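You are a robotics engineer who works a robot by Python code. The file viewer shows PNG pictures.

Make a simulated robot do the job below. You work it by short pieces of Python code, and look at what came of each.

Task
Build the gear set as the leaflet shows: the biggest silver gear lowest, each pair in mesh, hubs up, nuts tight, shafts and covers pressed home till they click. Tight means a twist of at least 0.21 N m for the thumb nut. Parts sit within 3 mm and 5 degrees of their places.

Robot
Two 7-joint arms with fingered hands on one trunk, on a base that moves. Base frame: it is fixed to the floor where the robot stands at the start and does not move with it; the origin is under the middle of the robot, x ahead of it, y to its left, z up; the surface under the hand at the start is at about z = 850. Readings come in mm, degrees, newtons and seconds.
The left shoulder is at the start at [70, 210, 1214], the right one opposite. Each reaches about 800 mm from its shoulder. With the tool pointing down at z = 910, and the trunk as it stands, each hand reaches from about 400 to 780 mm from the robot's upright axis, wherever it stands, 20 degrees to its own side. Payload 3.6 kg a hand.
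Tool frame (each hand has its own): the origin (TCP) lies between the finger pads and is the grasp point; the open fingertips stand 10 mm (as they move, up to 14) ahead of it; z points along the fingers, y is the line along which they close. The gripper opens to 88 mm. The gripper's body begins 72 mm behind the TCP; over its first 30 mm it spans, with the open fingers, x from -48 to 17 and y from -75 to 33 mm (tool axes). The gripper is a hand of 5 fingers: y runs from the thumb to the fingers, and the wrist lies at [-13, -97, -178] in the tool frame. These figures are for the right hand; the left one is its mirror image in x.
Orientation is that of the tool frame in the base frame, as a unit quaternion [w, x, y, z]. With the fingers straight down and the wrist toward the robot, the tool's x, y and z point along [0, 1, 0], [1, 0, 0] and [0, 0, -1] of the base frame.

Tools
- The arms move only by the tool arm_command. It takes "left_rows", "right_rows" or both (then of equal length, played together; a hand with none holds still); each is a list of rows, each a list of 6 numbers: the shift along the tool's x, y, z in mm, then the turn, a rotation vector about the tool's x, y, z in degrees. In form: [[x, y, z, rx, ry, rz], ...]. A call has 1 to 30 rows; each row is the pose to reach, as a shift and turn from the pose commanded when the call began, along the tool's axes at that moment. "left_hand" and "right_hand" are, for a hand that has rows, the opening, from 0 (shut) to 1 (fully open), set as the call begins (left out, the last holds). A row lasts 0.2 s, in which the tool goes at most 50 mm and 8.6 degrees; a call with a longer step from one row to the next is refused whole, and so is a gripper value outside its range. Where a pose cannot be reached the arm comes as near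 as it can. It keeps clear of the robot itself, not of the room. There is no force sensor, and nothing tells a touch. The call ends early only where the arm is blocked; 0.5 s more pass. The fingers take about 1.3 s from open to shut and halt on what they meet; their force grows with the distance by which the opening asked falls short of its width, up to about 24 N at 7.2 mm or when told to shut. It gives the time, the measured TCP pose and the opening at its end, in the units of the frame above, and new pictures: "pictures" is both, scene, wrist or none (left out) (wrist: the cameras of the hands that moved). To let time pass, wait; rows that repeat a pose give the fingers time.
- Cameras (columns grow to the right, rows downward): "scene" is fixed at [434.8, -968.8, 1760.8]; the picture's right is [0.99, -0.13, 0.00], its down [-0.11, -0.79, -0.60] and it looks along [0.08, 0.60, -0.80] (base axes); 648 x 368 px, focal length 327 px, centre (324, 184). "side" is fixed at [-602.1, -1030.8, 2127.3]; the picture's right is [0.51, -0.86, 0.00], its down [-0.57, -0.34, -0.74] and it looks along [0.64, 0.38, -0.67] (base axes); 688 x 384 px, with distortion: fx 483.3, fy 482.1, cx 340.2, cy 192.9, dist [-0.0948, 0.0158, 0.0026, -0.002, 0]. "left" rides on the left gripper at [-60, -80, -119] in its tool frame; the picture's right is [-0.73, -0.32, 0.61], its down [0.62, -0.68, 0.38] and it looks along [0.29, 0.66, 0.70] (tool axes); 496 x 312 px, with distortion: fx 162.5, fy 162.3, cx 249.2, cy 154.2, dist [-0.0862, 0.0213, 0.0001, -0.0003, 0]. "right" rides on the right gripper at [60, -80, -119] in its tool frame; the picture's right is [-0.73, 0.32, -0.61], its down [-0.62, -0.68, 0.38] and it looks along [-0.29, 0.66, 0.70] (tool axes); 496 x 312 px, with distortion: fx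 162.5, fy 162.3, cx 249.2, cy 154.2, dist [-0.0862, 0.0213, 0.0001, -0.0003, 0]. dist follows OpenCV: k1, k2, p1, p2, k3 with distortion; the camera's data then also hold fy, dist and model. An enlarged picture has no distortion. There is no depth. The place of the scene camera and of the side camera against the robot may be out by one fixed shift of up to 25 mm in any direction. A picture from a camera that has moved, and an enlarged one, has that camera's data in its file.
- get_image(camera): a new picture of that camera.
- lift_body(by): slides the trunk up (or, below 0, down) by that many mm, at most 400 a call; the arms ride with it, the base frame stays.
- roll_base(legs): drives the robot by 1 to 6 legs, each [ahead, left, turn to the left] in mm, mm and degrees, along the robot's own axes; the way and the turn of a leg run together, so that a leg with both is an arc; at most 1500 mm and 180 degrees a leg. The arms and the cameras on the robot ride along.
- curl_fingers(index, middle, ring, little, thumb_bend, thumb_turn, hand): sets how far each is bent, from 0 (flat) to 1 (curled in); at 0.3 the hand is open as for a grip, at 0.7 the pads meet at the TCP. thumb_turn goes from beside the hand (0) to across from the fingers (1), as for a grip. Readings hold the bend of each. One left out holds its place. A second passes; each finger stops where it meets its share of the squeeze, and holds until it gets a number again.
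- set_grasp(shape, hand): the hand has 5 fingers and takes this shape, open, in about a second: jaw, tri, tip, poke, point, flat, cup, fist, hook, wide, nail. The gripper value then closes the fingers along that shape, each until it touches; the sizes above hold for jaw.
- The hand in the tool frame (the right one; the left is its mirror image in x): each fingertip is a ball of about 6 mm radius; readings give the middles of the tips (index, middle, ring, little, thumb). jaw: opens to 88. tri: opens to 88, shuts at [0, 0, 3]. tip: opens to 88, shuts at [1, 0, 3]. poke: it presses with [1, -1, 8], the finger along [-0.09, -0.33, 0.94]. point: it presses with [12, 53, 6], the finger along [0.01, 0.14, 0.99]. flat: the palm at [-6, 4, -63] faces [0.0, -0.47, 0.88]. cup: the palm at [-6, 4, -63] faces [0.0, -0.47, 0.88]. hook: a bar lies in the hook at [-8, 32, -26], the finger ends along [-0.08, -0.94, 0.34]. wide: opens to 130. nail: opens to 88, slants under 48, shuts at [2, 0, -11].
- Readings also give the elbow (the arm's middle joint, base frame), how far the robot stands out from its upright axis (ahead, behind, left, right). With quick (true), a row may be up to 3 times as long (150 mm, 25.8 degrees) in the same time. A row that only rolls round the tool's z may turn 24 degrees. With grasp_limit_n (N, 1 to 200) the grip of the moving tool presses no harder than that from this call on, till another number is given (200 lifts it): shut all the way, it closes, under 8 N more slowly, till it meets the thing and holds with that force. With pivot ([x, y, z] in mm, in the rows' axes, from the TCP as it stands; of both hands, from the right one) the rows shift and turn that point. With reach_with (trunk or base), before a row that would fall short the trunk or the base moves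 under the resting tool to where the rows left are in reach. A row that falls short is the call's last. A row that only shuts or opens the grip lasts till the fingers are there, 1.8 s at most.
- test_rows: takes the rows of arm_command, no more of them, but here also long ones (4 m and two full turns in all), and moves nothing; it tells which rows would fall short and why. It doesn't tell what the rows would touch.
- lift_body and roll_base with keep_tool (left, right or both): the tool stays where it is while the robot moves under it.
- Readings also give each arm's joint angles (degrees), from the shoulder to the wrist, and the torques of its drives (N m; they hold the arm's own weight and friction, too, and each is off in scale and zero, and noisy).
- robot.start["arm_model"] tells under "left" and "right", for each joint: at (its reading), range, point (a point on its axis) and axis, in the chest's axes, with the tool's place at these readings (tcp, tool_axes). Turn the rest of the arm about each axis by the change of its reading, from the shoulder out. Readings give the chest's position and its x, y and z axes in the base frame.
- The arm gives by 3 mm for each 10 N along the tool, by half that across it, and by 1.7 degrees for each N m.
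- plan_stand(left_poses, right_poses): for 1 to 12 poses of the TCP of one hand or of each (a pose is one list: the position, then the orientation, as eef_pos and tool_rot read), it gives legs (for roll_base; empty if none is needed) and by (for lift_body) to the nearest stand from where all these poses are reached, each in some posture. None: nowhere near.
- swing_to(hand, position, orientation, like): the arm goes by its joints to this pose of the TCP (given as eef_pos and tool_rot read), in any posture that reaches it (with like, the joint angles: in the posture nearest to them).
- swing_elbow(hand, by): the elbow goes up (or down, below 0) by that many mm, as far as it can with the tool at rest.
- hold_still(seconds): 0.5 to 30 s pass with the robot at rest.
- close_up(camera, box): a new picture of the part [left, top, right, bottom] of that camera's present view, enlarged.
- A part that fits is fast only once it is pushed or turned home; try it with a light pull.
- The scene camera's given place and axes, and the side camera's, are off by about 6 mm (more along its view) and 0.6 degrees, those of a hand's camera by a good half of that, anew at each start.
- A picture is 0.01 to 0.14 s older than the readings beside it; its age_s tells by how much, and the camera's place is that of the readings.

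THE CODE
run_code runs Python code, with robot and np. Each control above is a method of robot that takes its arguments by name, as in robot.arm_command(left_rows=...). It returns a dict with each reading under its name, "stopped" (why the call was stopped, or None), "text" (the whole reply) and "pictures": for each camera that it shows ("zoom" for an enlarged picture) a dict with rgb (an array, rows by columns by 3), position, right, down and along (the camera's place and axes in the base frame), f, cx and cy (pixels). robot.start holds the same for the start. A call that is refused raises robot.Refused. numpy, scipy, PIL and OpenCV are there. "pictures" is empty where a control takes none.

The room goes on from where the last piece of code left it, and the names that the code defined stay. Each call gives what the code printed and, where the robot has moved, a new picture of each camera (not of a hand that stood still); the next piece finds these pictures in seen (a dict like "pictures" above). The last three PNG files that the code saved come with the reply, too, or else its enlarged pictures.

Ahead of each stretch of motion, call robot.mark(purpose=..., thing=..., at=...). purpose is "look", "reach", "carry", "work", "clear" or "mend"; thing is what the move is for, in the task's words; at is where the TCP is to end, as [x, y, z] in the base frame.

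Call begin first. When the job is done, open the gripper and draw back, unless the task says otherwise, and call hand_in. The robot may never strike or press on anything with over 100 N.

Request:
begin()

```text
The code runs in /workdir/runs/start0.
time: 0.0
left_eef_pos: [490.7, -71.4, 1153.6]
left_tool_rot: [-0.001, 0.707, 0.707, -0.001]
left_finger_gap: 87.7
left_shape: jaw
left_bend: [0.3, 0.3, 0.3, 0.3, 0.3, 0.97]
left_fingertips: [[-5.1, 49.1, 2.0], [8.9, 49.8, 3.3], [22.9, 49.9, 0.1], [35.9, 47.4, -15.9], [0.4, -49.5, 1.0]]
left_joint angles: [118.9, 9.2, -99.3, 98.5, 80.4, -80.8, 90.7]
left_joint torques: [12.3, 3.18, 3.53, -3.25, -0.56, -0.04, 0.06]
left_elbow: [341.7, 229.9, 1357.0]
right_eef_pos: [313.4, -474.8, 1236.3]
right_tool_rot: [-0.001, 0.707, 0.707, 0.001]
right_finger_gap: 87.7
right_shape: jaw
right_bend: [0.3, 0.3, 0.3, 0.3, 0.3, 0.97]
right_fingertips: [[4.9, 48.6, 1.5], [-8.8, 49.8, 2.9], [-22.8, 50.2, 0.0], [-36.2, 48.4, -15.8], [0.9, -49.8, 0.8]]
right_joint angles: [60.1, 125.6, -36.1, 115.1, 117.3, -70.1, 2.1]
right_joint torques: [0.42, 7.43, 5.48, -3.15, -0.04, 0.6, 0.04]
right_elbow: [-60.8, -470.6, 1318.7]
trunk travel left (down, up): [-750.0, 190.0]
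robot x, y, heading: [2.2, -0.6, -0.0]
stands out: [555.0, 267.0, 283.0, 555.0]
chest position: [1.5, -2.3, 1215.0]
chest axes: [[1.0, 0.0, -0.0016], [0.0, 1.0, 0.0017], [0.0016, -0.0017, 1.0]]
at 0 s; pictures: scene, right, left, side
```

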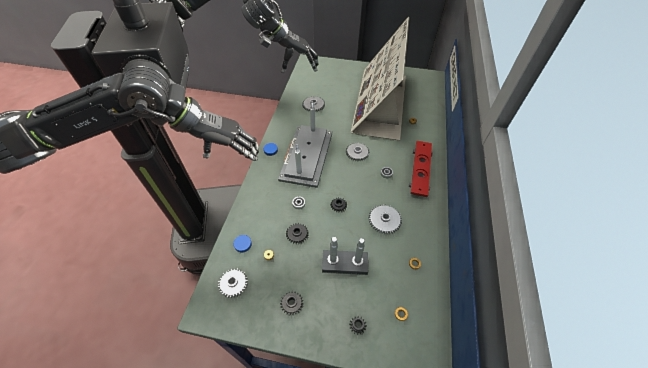

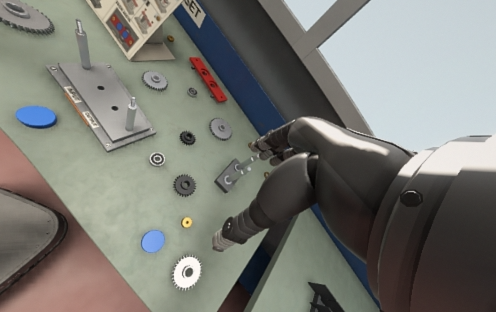

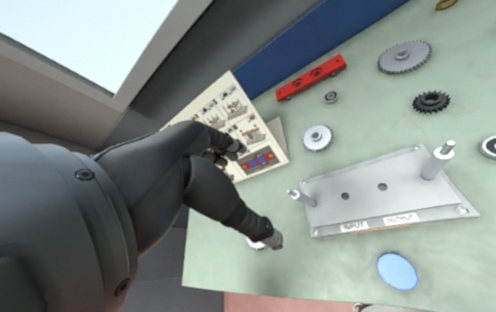

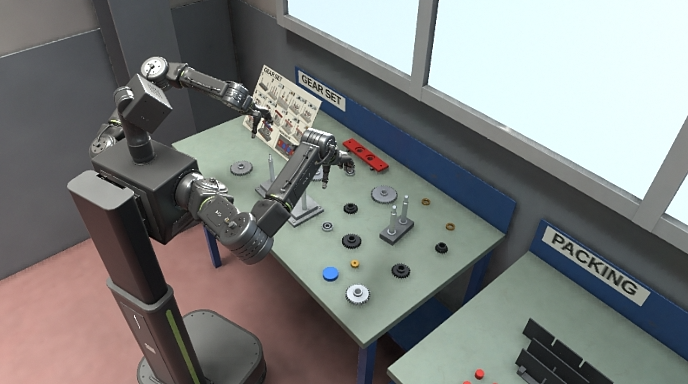

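```python
print(robot.start.keys())
print(robot.start['arm_model'])
from PIL import Image
import cv2
def zoom(cam, box, name=None):
    r = robot.close_up(camera=cam, box=box)
    p = r['pictures']['zoom']
    if name: Image.fromarray(p['rgb']).save(name)
    return p
p=zoom('side',[235,55,335,165],'a.png'); print(p['rgb'].shape, {k:v for k,v in p.items() if k!='rgb'})
p=zoom('left',[150,60,300,190],'b.png'); print(p['rgb'].shape)
p=zoom('right',[80,0,200,75],'c.png'); print(p['rgb'].shape)
```

```text
dict_keys(['stopped', 'text', 'time', 'left_eef_pos', 'left_tool_rot', 'left_finger_gap', 'left_shape', 'left_bend', 'left_fingertips', 'left_joint angles', 'left_joint torques', 'left_elbow', 'right_eef_pos', 'right_tool_rot', 'right_finger_gap', 'right_shape', 'right_bend', 'right_fingertips', 'right_joint angles', 'right_joint torques', 'right_elbow', 'trunk travel left (down, up)', 'robot x, y, heading', 'stands out', 'chest position', 'chest axes', 'pictures', 'arm_model'])
{'left': {'at': [118.89, 9.25, -99.26, 98.5, 80.37, -80.81, 90.72], 'range': [[-66.0, 170.0], [-23.0, 147.0], [-147.0, 147.0], [2.0, 144.0], [-164.0, 164.0], [-81.0, 81.0], [-172.0, 172.0]], 'point': [[68.0, 144.5, 0.0], [68.0, 212.4, -0.1], [147.5, 227.2, 43.9], [339.2, 233.6, 144.7], [373.0, 142.0, 145.9], [390.2, -53.5, 119.7], [423.4, -53.6, 75.8]], 'axis': [[0.0, -1.0, 0.0017], [-0.4845, 0.0015, 0.8748], [-0.8634, -0.1615, -0.4779], [0.4556, 0.1573, -0.8762], [-0.0867, 0.9874, 0.1322], [-0.7973, 0.0108, -0.6035], [-0.6036, 0.002, 0.7973]], 'slides': [False, False, False, False, False, False, False], 'tcp': [487.5, -66.6, -57.9], 'tool_axes': [[-0.0001, 1.0, -0.0026], [1.0, 0.0001, 0.0022], [0.0022, -0.0026, -1.0]]}, 'right': {'at': [60.07, 125.59, -36.1, 115.1, 117.35, -70.1, 2.05], 'range':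 [[-66.0, 170.0], [-23.0, 147.0], [-147.0, 147.0], [2.0, 144.0], [-164.0, 164.0], [-81.0, 81.0], [-172.0, 172.0]], 'point': [[68.0, -140.3, 0.5], [68.0, -208.2, 0.6], [21.5, -283.0, 27.4], [-63.1, -467.5, 103.4], [22.7, -489.9, 144.3], [211.7, -483.0, 202.9], [244.9, -483.0, 159.1]], 'axis': [[0.0, -1.0, 0.0017], [-0.4975, -0.0015, -0.8675], [-0.5049, -0.8127, 0.291], [-0.2768, 0.4717, 0.8372], [0.9546, 0.0348, 0.296], [0.0291, -0.9993, 0.0239], [0.6038, -0.0015, -0.7972]], 'slides': [False, False, False, False, False, False, False], 'tcp': [309.0, -470.7, 25.3], 'tool_axes': [[-0.0005, 1.0, -0.0023], [1.0, 0.0005, 0.0024], [0.0024, -0.0023, -1.0]]}}
(382, 688, 3) {'position': array([ -602.1, -1030.8,  2127.3]), 'right': array([ 0.511 , -0.8596,  0.    ]), 'down': array([-0.5745, -0.3415, -0.7438]), 'along': array([ 0.6394,  0.3801, -0.6684]), 'f': 1645.6, 'cx': 533.8, 'cy': 477.4, 'age_s': 0.11}
(312, 496, 3)
(312, 496, 3)
at 0 s; pictures: a.png, b.png, c.png
```

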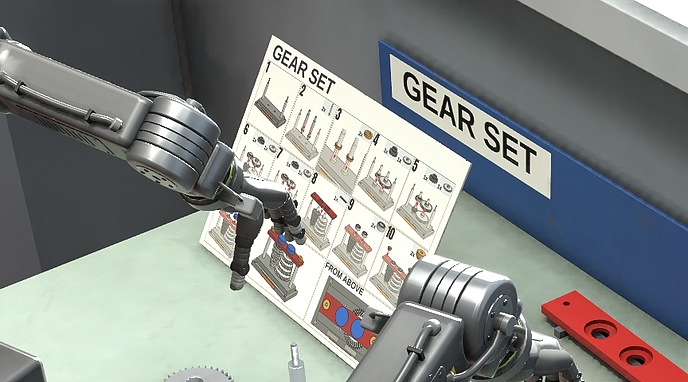

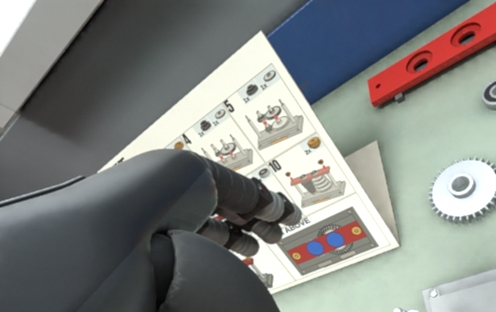

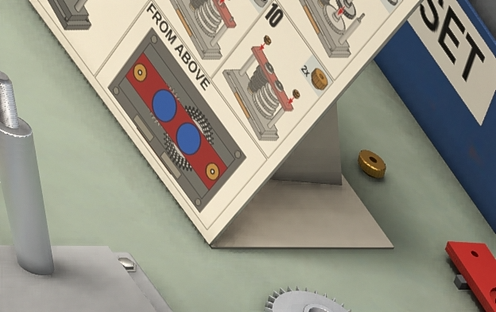

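```python
def up(p,name,s=2):
    im=Image.fromarray(p['rgb']); im=im.resize((int(im.width*s),int(im.height*s)),Image.LANCZOS); im.save(name)
p=zoom('side',[245,62,325,112]); up(p,'a.png'); print(p['f'])
p=zoom('side',[240,100,325,160]); up(p,'b.png'); print(p['f'])
p=zoom('scene',[345,15,425,140]); up(p,'c.png'); print(p['f'])
```

```text
3595.8
3034.3
962.6
at 0 s; pictures: a.png, b.png, c.png
```

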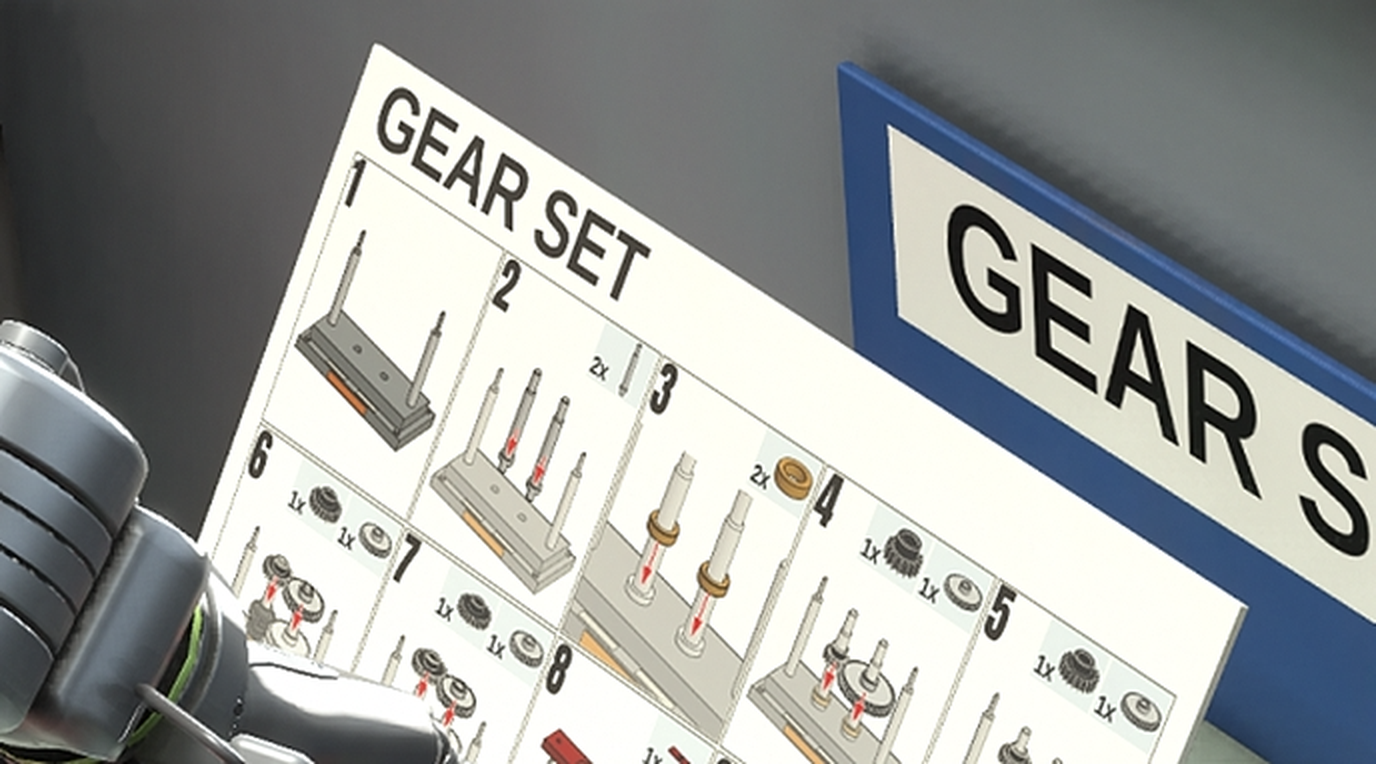

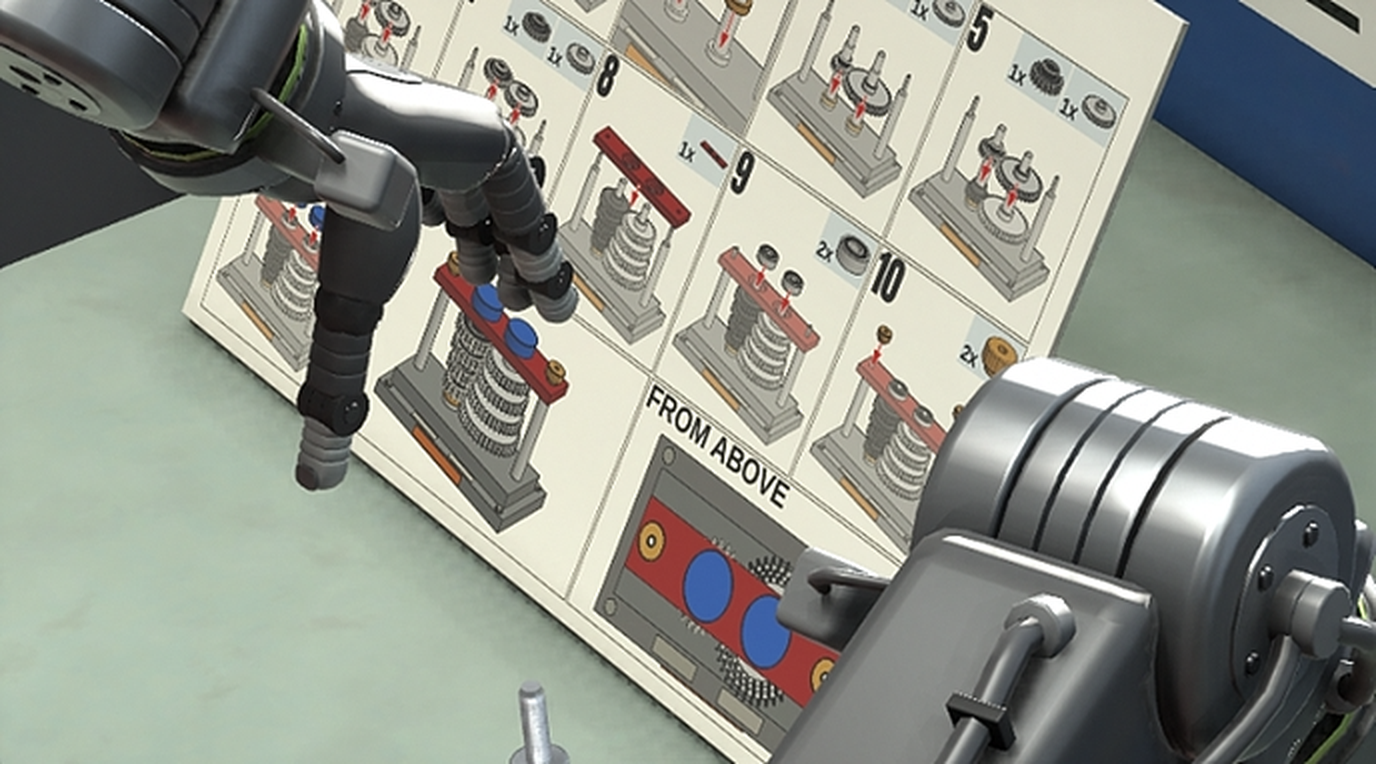

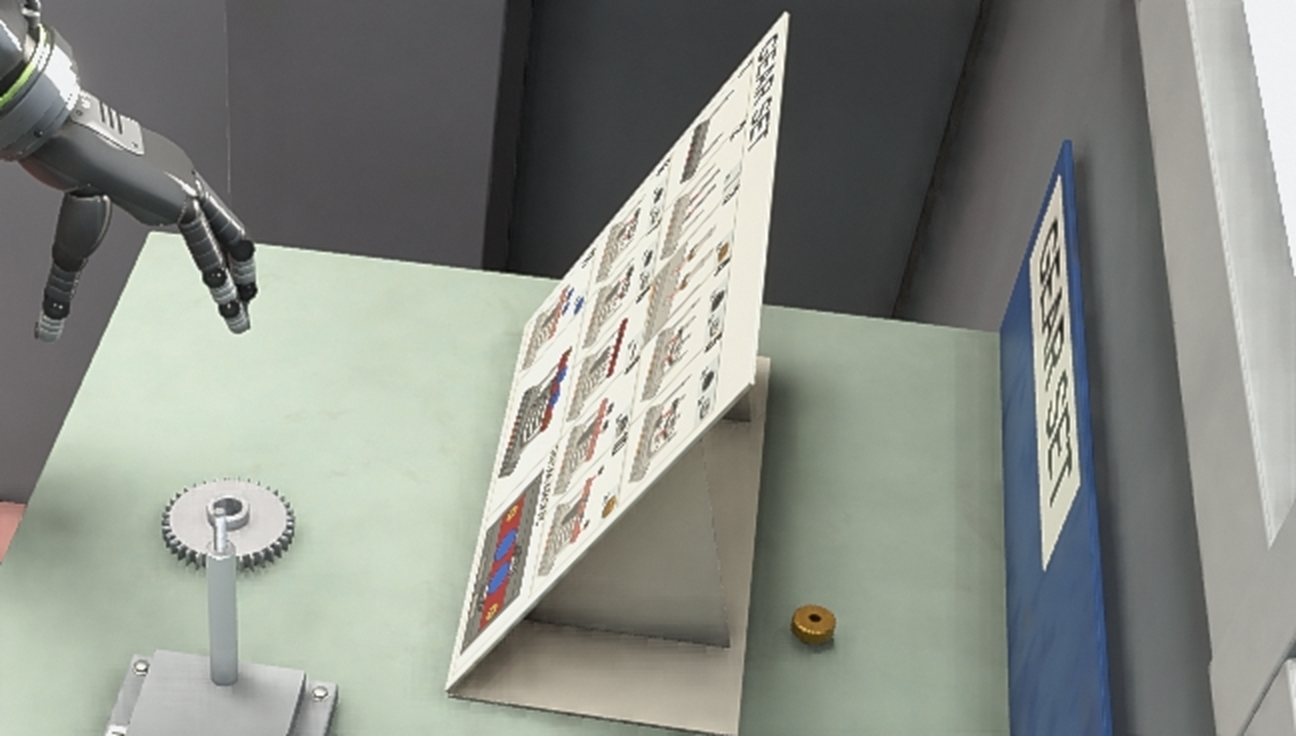

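```python
p=zoom('scene',[255,90,385,190]); up(p,'a.png'); print(p['f'])
p=zoom('scene',[330,130,450,240]); up(p,'b.png'); print(p['f'])
p=zoom('scene',[210,190,350,320]); up(p,'c.png'); print(p['f'])
```

```text
1203.2
1093.9
925.6
at 0 s; pictures: a.png, b.png, c.png
```

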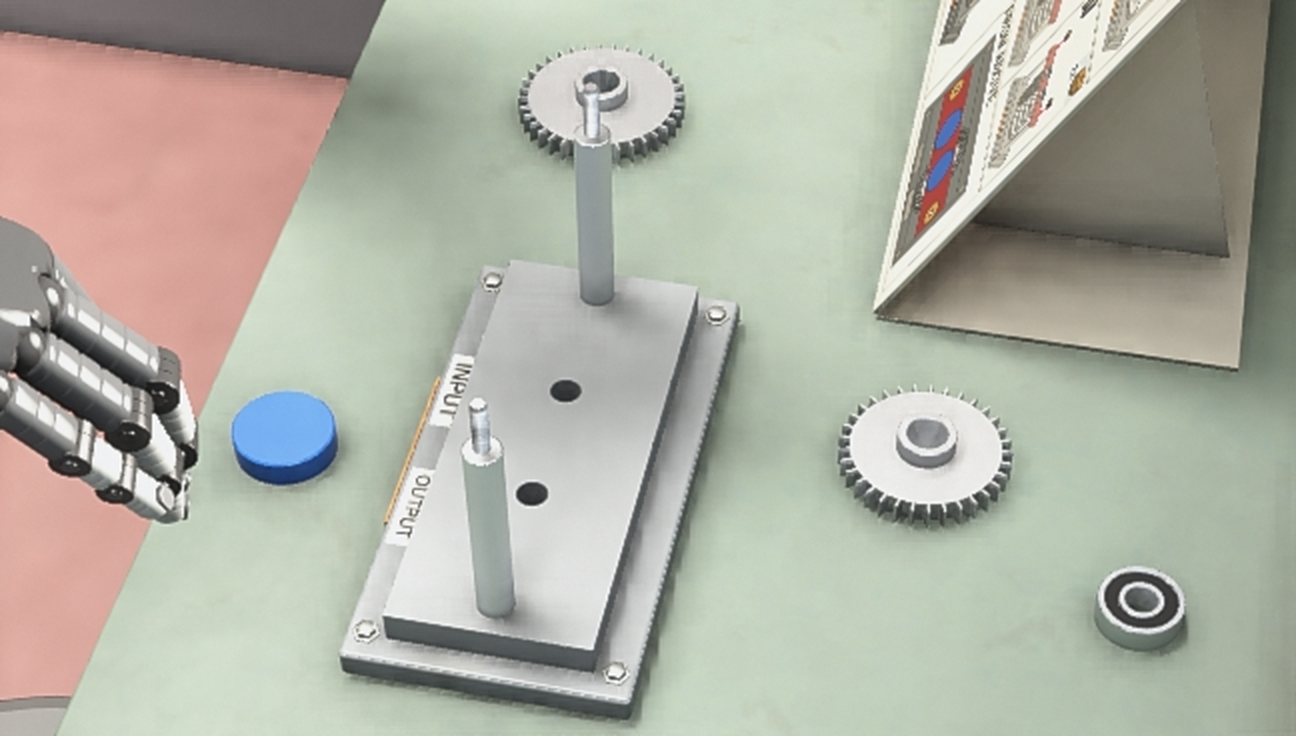

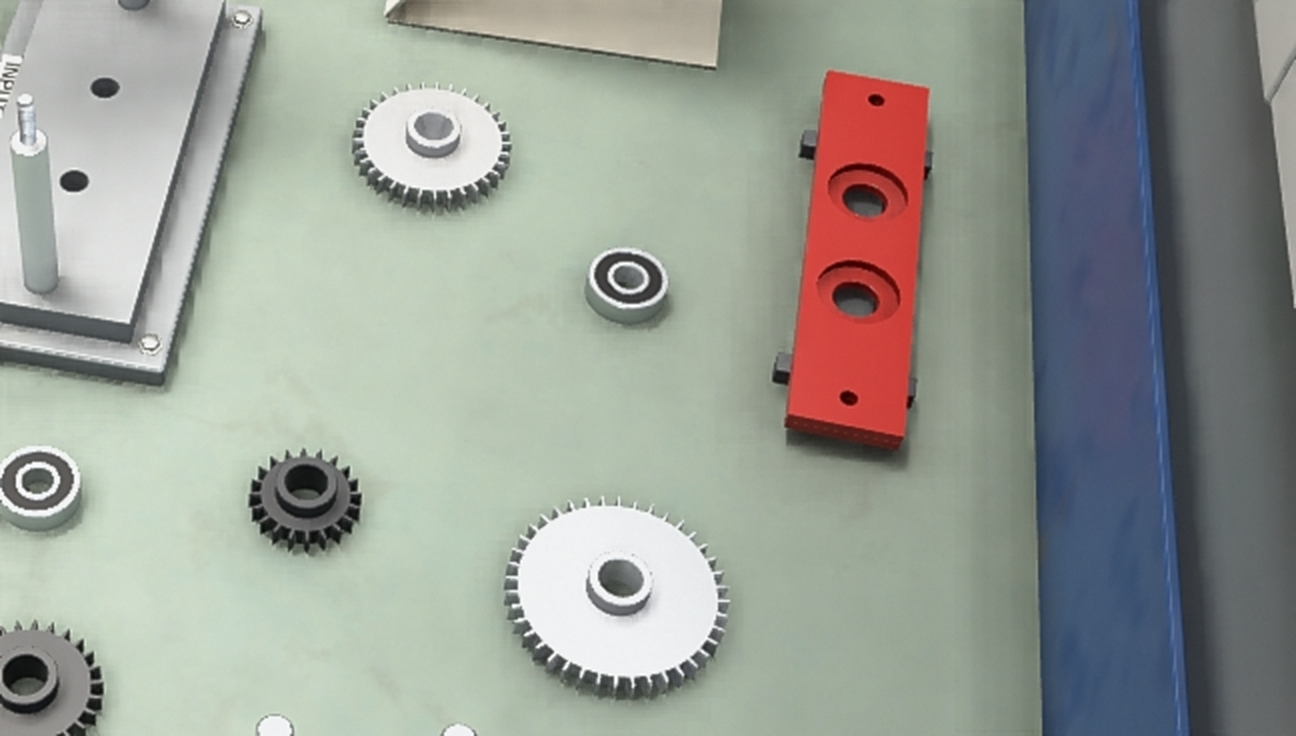

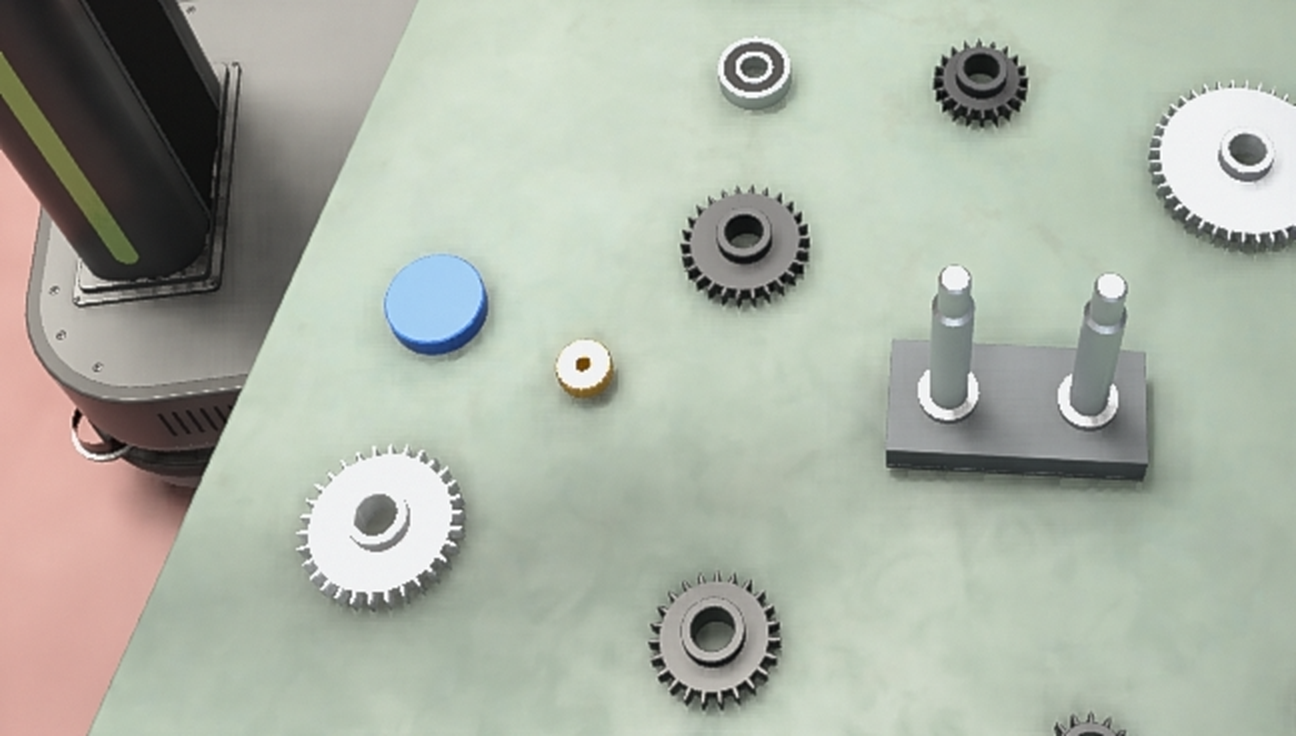

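```python
p=zoom('scene',[310,225,430,340]); up(p,'a.png'); print(p['f'])
p=zoom('side',[370,185,470,265]); up(p,'b.png'); print(p['f'])
p=zoom('side',[310,190,420,310]); up(p,'c.png'); print(p['f'])
```

```text
1046.3
2282.3
1524.8
at 0 s; pictures: a.png, b.png, c.png
```

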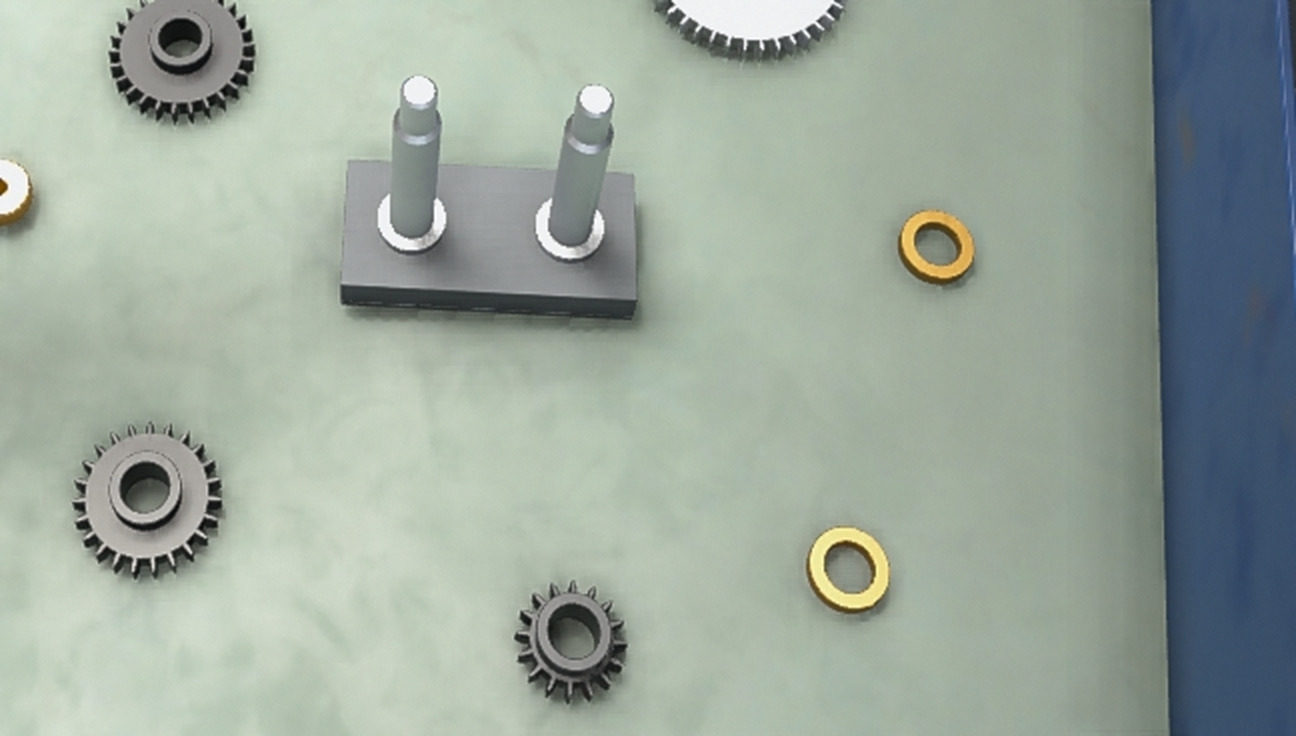

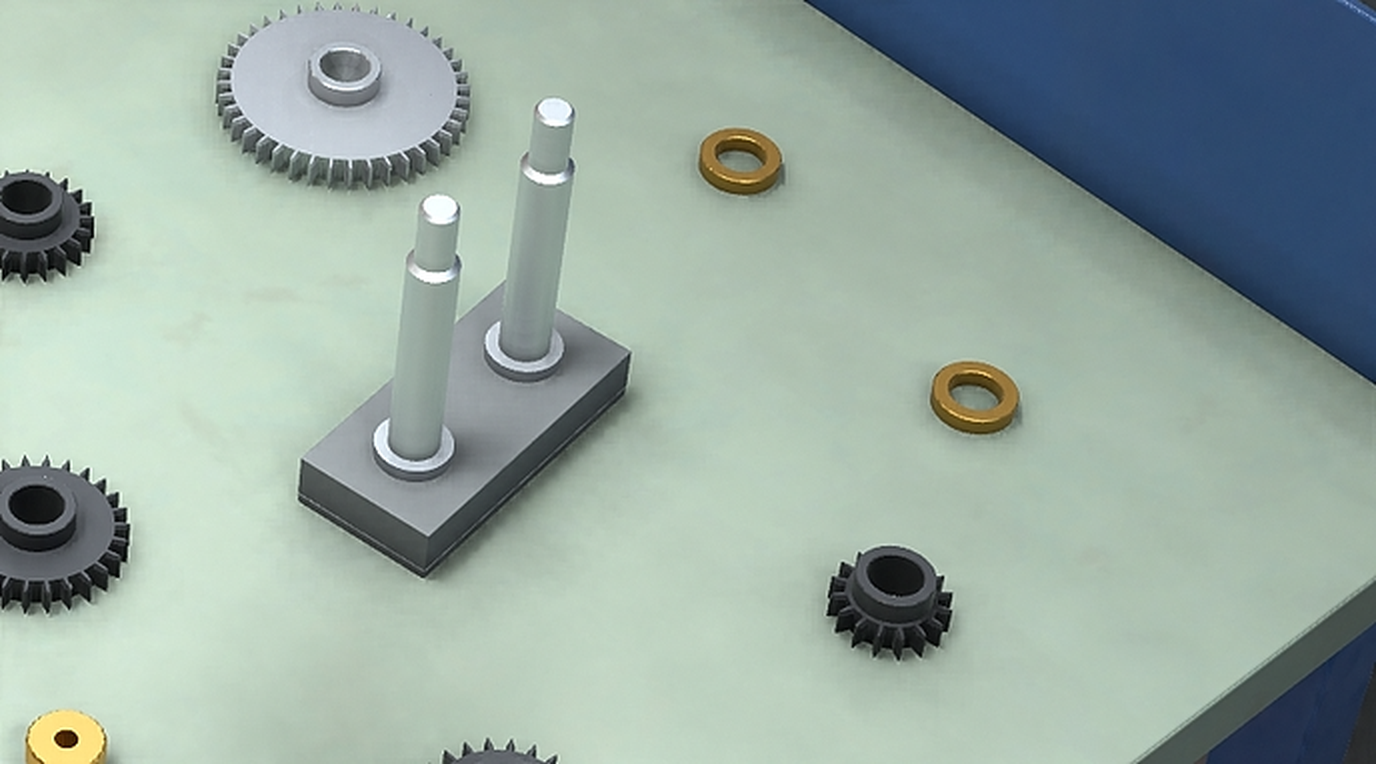

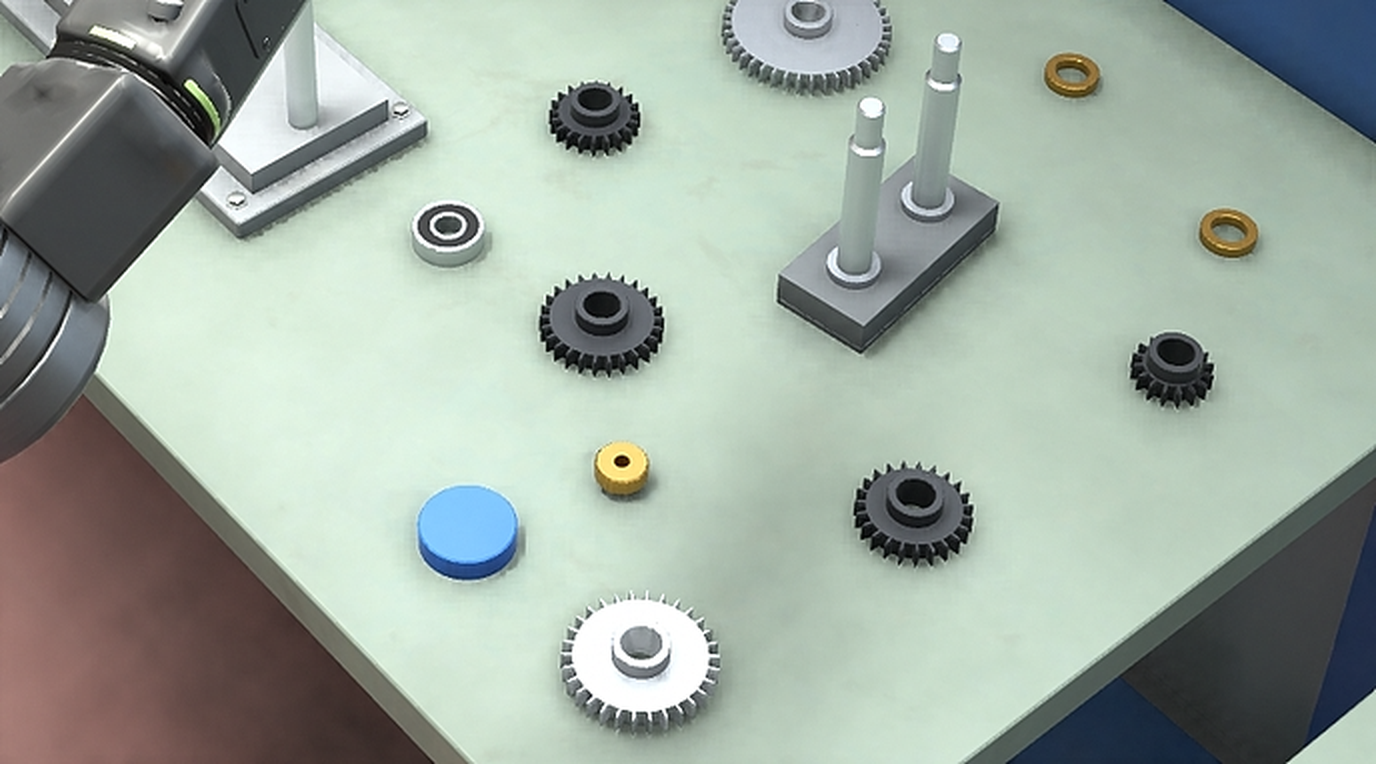

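```python
lib = r'''
import numpy as np, cv2
from PIL import Image, ImageDraw
from scipy.spatial.transform import Rotation as Rot
from scipy.optimize import least_squares
from scipy.ndimage import map_coordinates, gaussian_filter
np.set_printoptions(precision=2, suppress=True, linewidth=160)
CORR={c:np.zeros(6) for c in ['scene','side','left','right']}  # cam-frame shift (mm), rotvec (deg)
SIZE={'scene':(648,368),'side':(688,384),'left':(496,312),'right':(496,312)}
INTR={'scene':(327,327,324,184,[0,0,0,0,0]),'side':(483.3,482.1,340.2,192.9,[-0.0948,0.0158,0.0026,-0.002,0]),
      'left':(162.5,162.3,249.2,154.2,[-0.0862,0.0213,0.0001,-0.0003,0]),'right':(162.5,162.3,249.2,154.2,[-0.0862,0.0213,0.0001,-0.0003,0])}
def campose(p,corr=None):
    R=np.array([p['right'],p['down'],p['along']],float).T
    U,_,Vt=np.linalg.svd(R); R=U@Vt
    c=CORR[p['cam']] if corr is None else corr
    return np.array(p['position'],float)+R@c[:3], R@Rot.from_rotvec(np.radians(c[3:6])).as_matrix()
def proj(p,X,corr=None):
    o,R=campose(p,corr); Y=(np.asarray(X,float)-o)@R
    return np.stack([p['cx']+p['f']*Y[...,0]/Y[...,2], p['cy']+p['f']*Y[...,1]/Y[...,2]],-1)
def ray(p,u,v,corr=None):
    o,R=campose(p,corr); d=R@np.array([(u-p['cx'])/p['f'],(v-p['cy'])/p['f'],1]); return o,d/np.linalg.norm(d)
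def onz(p,u,v,z):
    o,d=ray(p,u,v); return o+d*(z-o[2])/d[2]
def tri(obs):
    A=np.zeros((3,3)); b=np.zeros(3)
    for p,u,v in obs:
        o,d=ray(p,u,v); M=np.eye(3)-np.outer(d,d); A+=M; b+=M@o
    X=np.linalg.solve(A,b)
    return X,[round(float(np.linalg.norm(np.cross(X-ray(p,u,v)[0],ray(p,u,v)[1]))),2) for p,u,v in obs]
def zoom(cam,box):
    p=dict(robot.close_up(camera=cam,box=[float(b) for b in box])['pictures']['zoom']); p['cam']=cam; return p
def full(cam):
    r=robot.get_image(camera=cam); p=dict(r['pictures'][cam]); p['cam']=cam; return p
def rawpix(p,X):
    o,R=campose(p); Y=(np.asarray(X,float)-o)@R
    fx,fy,cx,cy,D=INTR[p['cam']]; x,y=Y[0]/Y[2],Y[1]/Y[2]; r2=x*x+y*y; k=1+D[0]*r2+D[1]*r2*r2
    xd=x*k+2*D[2]*x*y+D[3]*(r2+2*x*x); yd=y*k+D[2]*(r2+2*y*y)+2*D[3]*x*y
    return cx+fx*xd,cy+fy*yd
def look(cam,X,k=6,pf=None):
    pf=pf or full(cam); u,v=rawpix(pf,X); W,H=SIZE[cam]; w,h=W/k,H/k
    l=min(max(u-w/2,0),W-w); t=min(max(v-h/2,0),H-h)
    return zoom(cam,[l,t,l+w,t+h])
def up(p,name,s=2):
    im=Image.fromarray(p['rgb'] if isinstance(p,dict) else p); im=im.resize((int(im.width*s),int(im.height*s)),Image.LANCZOS); im.save(name)
'''
open('lib1.py','w').write(lib); exec(lib)
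F={c:full(c) for c in SIZE}
print({k:v for k,v in F['left'].items() if k!='rgb'})
rough={'sil_A':(314,103),'sil_B':(357,151),'sil_big':(385,219),'sil_D':(233,282),'blk_20':(339,204),'blk_26':(297,233),'blk_23':(292,303),'blk_16':(358,325),
'brg1':(298,202),'brg2':(387,172),'cov1':(270,149),'cov2':(242,243),'nut1':(268,255),'nut2':(412,121),'sp1':(415,263),'sp2':(401,313),'bridge':(422,168),'holeI':(308,143),'holeO':(304,157),'sh1':(333,260),'sh2':(358,261)}
for k,(u,v) in rough.items(): print(k,onz(F['scene'],u,v,858))
for c in [(179,330),(301,55),(444,70),(451,367)]: print(onz(F['scene'],*c,850))
```

```text
{'position': array([ 411.6, -130.3, 1273.1]), 'right': array([-0.32, -0.72, -0.61]), 'down': array([-0.68,  0.62, -0.38]), 'along': array([ 0.66,  0.29, -0.7 ]), 'f': 162.5, 'cx': 249.2, 'cy': 154.2, 'fy': 162.3, 'dist': array([-0.09,  0.02,  0.  , -0.  ,  0.  ]), 'model': 'radial', 'age_s': 0.034, 'cam': 'left'}
sil_A [543.22 145.79 858.  ]
sil_B [ 670.73 -152.6   858.  ]
sil_big [ 701.84 -455.86  858.  ]
sil_D [ 225.67 -599.56  858.  ]
blk_20 [ 565.09 -379.06  858.  ]
blk_26 [ 418.03 -468.33  858.  ]
blk_23 [ 386.31 -680.26  858.  ]
blk_16 [ 552.79 -759.92  858.  ]
brg1 [ 431.23 -352.81  858.  ]
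brg2 [ 756.84 -267.01  858.  ]
cov1 [347.55 -98.32 858.  ]
cov2 [ 248.96 -480.02  858.  ]
nut1 [ 326.23 -530.31  858.  ]
nut2 [924.25 -19.99 858.  ]
sp1 [ 752.04 -613.68  858.  ]
sp2 [ 672.4  -745.63  858.  ]
bridge [ 886.32 -265.85  858.  ]
holeI [492.89 -86.39 858.  ]
holeO [ 470.67 -155.84  858.  ]
sh1 [ 515.48 -572.06  858.  ]
sh2 [ 587.84 -585.06  858.  ]
[  88.18 -707.24  850.  ]
[522.99 532.25 850.  ]
[1184.81  313.34  850.  ]
[ 760.79 -884.59  850.  ]
at 0 s; pictures: none, as the robot has not moved
```

```python
def undist(p,u,v):
    fx,fy,cx,cy,D=INTR[p['cam']]
    n=cv2.undistortPoints(np.array([[[u,v]]],float),np.array([[fx,0,cx],[0,fy,cy],[0,0,1.]]),np.array(D,float))[0,0]
    return p['cx']+p['f']*n[0],p['cy']+p['f']*n[1]
picks={'right':dict(cov1=(37,117),holeI=(100,88),holeO=(114,108),brg1=(157,159),cov2=(153,241),nut1=(187,222),blk_26=(184,184),blk_20=(187,137),sil_B=(155,78),brg2=(192,92),sil_big=(220,128),sil_D=(188,272),nut2=(171,39)),
'left':dict(holeI=(345,196),holeO=(382,187),cov1=(397,270),sil_B=(317,137),brg2=(331,97),blk_20=(432,100),sil_big=(404,54),brg1=(493,147)),
'side':dict(cov2=(330,273),nut1=(355,263),brg1=(327,226),blk_26=(351,239),blk_20=(350,206),sil_big=(384,192),sil_D=(358,292),blk_23=(400,268),blk_16=(441,245),sp1=(425,201),sp2=(450,227),sil_A=(240,166)),
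'scene':{k:v for k,v in rough.items() if k not in('bridge','sh1','sh2')}}
picks['scene'].update(holeI=(309,144),holeO=(305,158))
names=sorted(set(k for c in picks for k in picks[c]))
cams=list(SIZE)
def res(x):
    C=x[:24].reshape(4,6); S=x[24:27]; P=x[27:].reshape(-1,3); r=[]
    for i,c in enumerate(cams):
        for k,(u,v) in picks[c].items():
            r+=list((proj(F[c],P[names.index(k)],C[i])-np.array(undist(F[c],u,v)))/0.7)
        R=np.array([F[c]['right'],F[c]['down'],F[c]['along']]).T
        if i<2: r+=list((C[i,:3]-R.T@S)/5)+list(C[i,3:]/0.5)
        else: r+=list(C[i,:3]/2.5)+list(C[i,3:]/0.3)
    r+=list(S/15)
    return np.array(r)
x0=np.r_[np.zeros(27),np.concatenate([onz(F['scene'],*picks['scene'][k],860) for k in names])]
s=least_squares(res,x0); print(s.cost, s.x[:24].reshape(4,6), s.x[24:27])
for i,c in enumerate(cams): CORR[c]=s.x[6*i:6*i+6].copy()
P0={k:s.x[27+3*i:30+3*i] for i,k in enumerate(names)}
for k in names: print(k,P0[k])
```

```text
28.61023683366985 [[ 9.67  3.97  9.   -0.19  0.04 -0.04]
 [ 6.69 -0.18 12.15  0.04  0.11 -0.14]
 [-1.38  1.22 -0.39 -0.14 -0.09  0.19]
 [ 1.06  0.95  1.   -0.13  0.33  0.03]] [10.03 -0.06 -8.32]
blk_16 [ 561.29 -763.93  862.22]
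blk_20 [ 570.53 -388.76  860.23]
blk_23 [ 397.19 -684.    858.78]
blk_26 [ 429.31 -473.89  855.58]
brg1 [ 449.57 -360.85  847.79]
brg2 [ 762.9  -277.25  854.47]
cov1 [ 358.89 -112.16  856.25]
cov2 [ 261.56 -490.4   859.32]
holeI [ 504.34 -121.97  875.38]
holeO [ 480.63 -188.85  876.22]
nut1 [ 339.22 -540.64  861.92]
nut2 [923.93 -42.95 863.29]
sil_A [552.3  131.81 854.64]
sil_B [ 678.01 -164.95  861.36]
sil_D [ 237.53 -609.05  863.47]
sil_big [ 707.1  -463.93  861.81]
sp1 [ 763.62 -614.78  843.21]
sp2 [ 684.53 -747.58  839.72]
at 0 s; pictures: none, as the robot has not moved
```

```python
ax=P0['holeO']-P0['holeI']; ax[2]=0; ax/=np.linalg.norm(ax); mid=(P0['holeO']+P0['holeI'])/2
P0['postI']=mid-ax*115+[0,0,110]; P0['postO']=mid+ax*115+[0,0,110]
P0['bridge']=onz(F['scene'],422,168,862); P0['sh1']=onz(F['scene'],333,260,870)+[0,0,45]; P0['sh2']=onz(F['scene'],358,261,870)+[0,0,45]
Z0={}
for k,X in P0.items():
    for c in cams:
        u,v=rawpix(F[c],X); W,H=SIZE[c]
        o,R=campose(F[c]); Y=(X-o)@R
        if 3<u<W-3 and 3<v<H-3 and Y[2]>0 and np.hypot(Y[0],Y[1])/Y[2]<2.2: Z0[k,c]=look(c,X,6,F[c])
print(len(Z0))
def crop(p,X,mm,out=240):
    o,R=campose(p); d=((np.asarray(X)-o)@R)[2]; h=mm/2*p['f']/d; u,v=proj(p,X); s=out/(2*h)
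    M=np.array([[s,0,out/2-0.5-s*(u-PIXOFF)],[0,s,out/2-0.5-s*(v-PIXOFF)]])
    q=dict(p); q['rgb']=cv2.warpAffine(p['rgb'],M,(out,out),flags=cv2.INTER_CUBIC); q['f']=p['f']*s; q['cx']=(p['cx']-u)*s+out/2-0.5+PIXOFF; q['cy']=(p['cy']-v)*s+out/2-0.5+PIXOFF
    return q
PIXOFF=0.5
def montage(ims,name,cols=6,labels=None):
    h,w=ims[0].shape[:2]; rows=(len(ims)+cols-1)//cols; M=np.zeros((rows*h,cols*w,3),np.uint8)
    for i,im in enumerate(ims):
        im=np.ascontiguousarray(im)
        if labels: cv2.putText(im,labels[i],(3,14),cv2.FONT_HERSHEY_SIMPLEX,0.45,(255,0,255),1,cv2.LINE_AA)
        M[i//cols*h:i//cols*h+h,i%cols*w:i%cols*w+w]=im
    Image.fromarray(M).save(name)
ks=[(k,c) for k in ['holeI','holeO','brg1','brg2','cov1','cov2','nut1','nut2'] for c in cams if (k,c) in Z0]
montage([crop(Z0[k],P0[k[0]],60,200)['rgb'] for k in ks],'a.png',8,[k[0]+' '+k[1] for k in ks])
ks=[(k,c) for k in ['postI','postO','sh1','sh2'] for c in cams if (k,c) in Z0]
montage([crop(Z0[k],P0[k[0]],130,300)['rgb'] for k in ks],'b.png',5,[k[0]+' '+k[1] for k in ks])
for k in [('holeI','scene'),('holeI','left')]: print({a:b for a,b in Z0[k].items() if a!='rgb'})
```

```text
82
{'position': array([ 434.8, -968.8, 1760.8]), 'right': array([ 0.99, -0.13,  0.  ]), 'down': array([-0.11, -0.79, -0.6 ]), 'along': array([ 0.08,  0.6 , -0.8 ]), 'f': 1961.8, 'cx': 414.0, 'cy': 425.5, 'age_s': 0.085, 'cam': 'scene'}
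{'position': array([ 411.6, -130.3, 1273.1]), 'right': array([-0.32, -0.72, -0.61]), 'down': array([-0.68,  0.62, -0.38]), 'along': array([ 0.66,  0.29, -0.7 ]), 'f': 876.8, 'cx': -296.7, 'cy': -83.4, 'age_s': 0.034, 'cam': 'left'}
at 0 s; pictures: a.png, b.png
```

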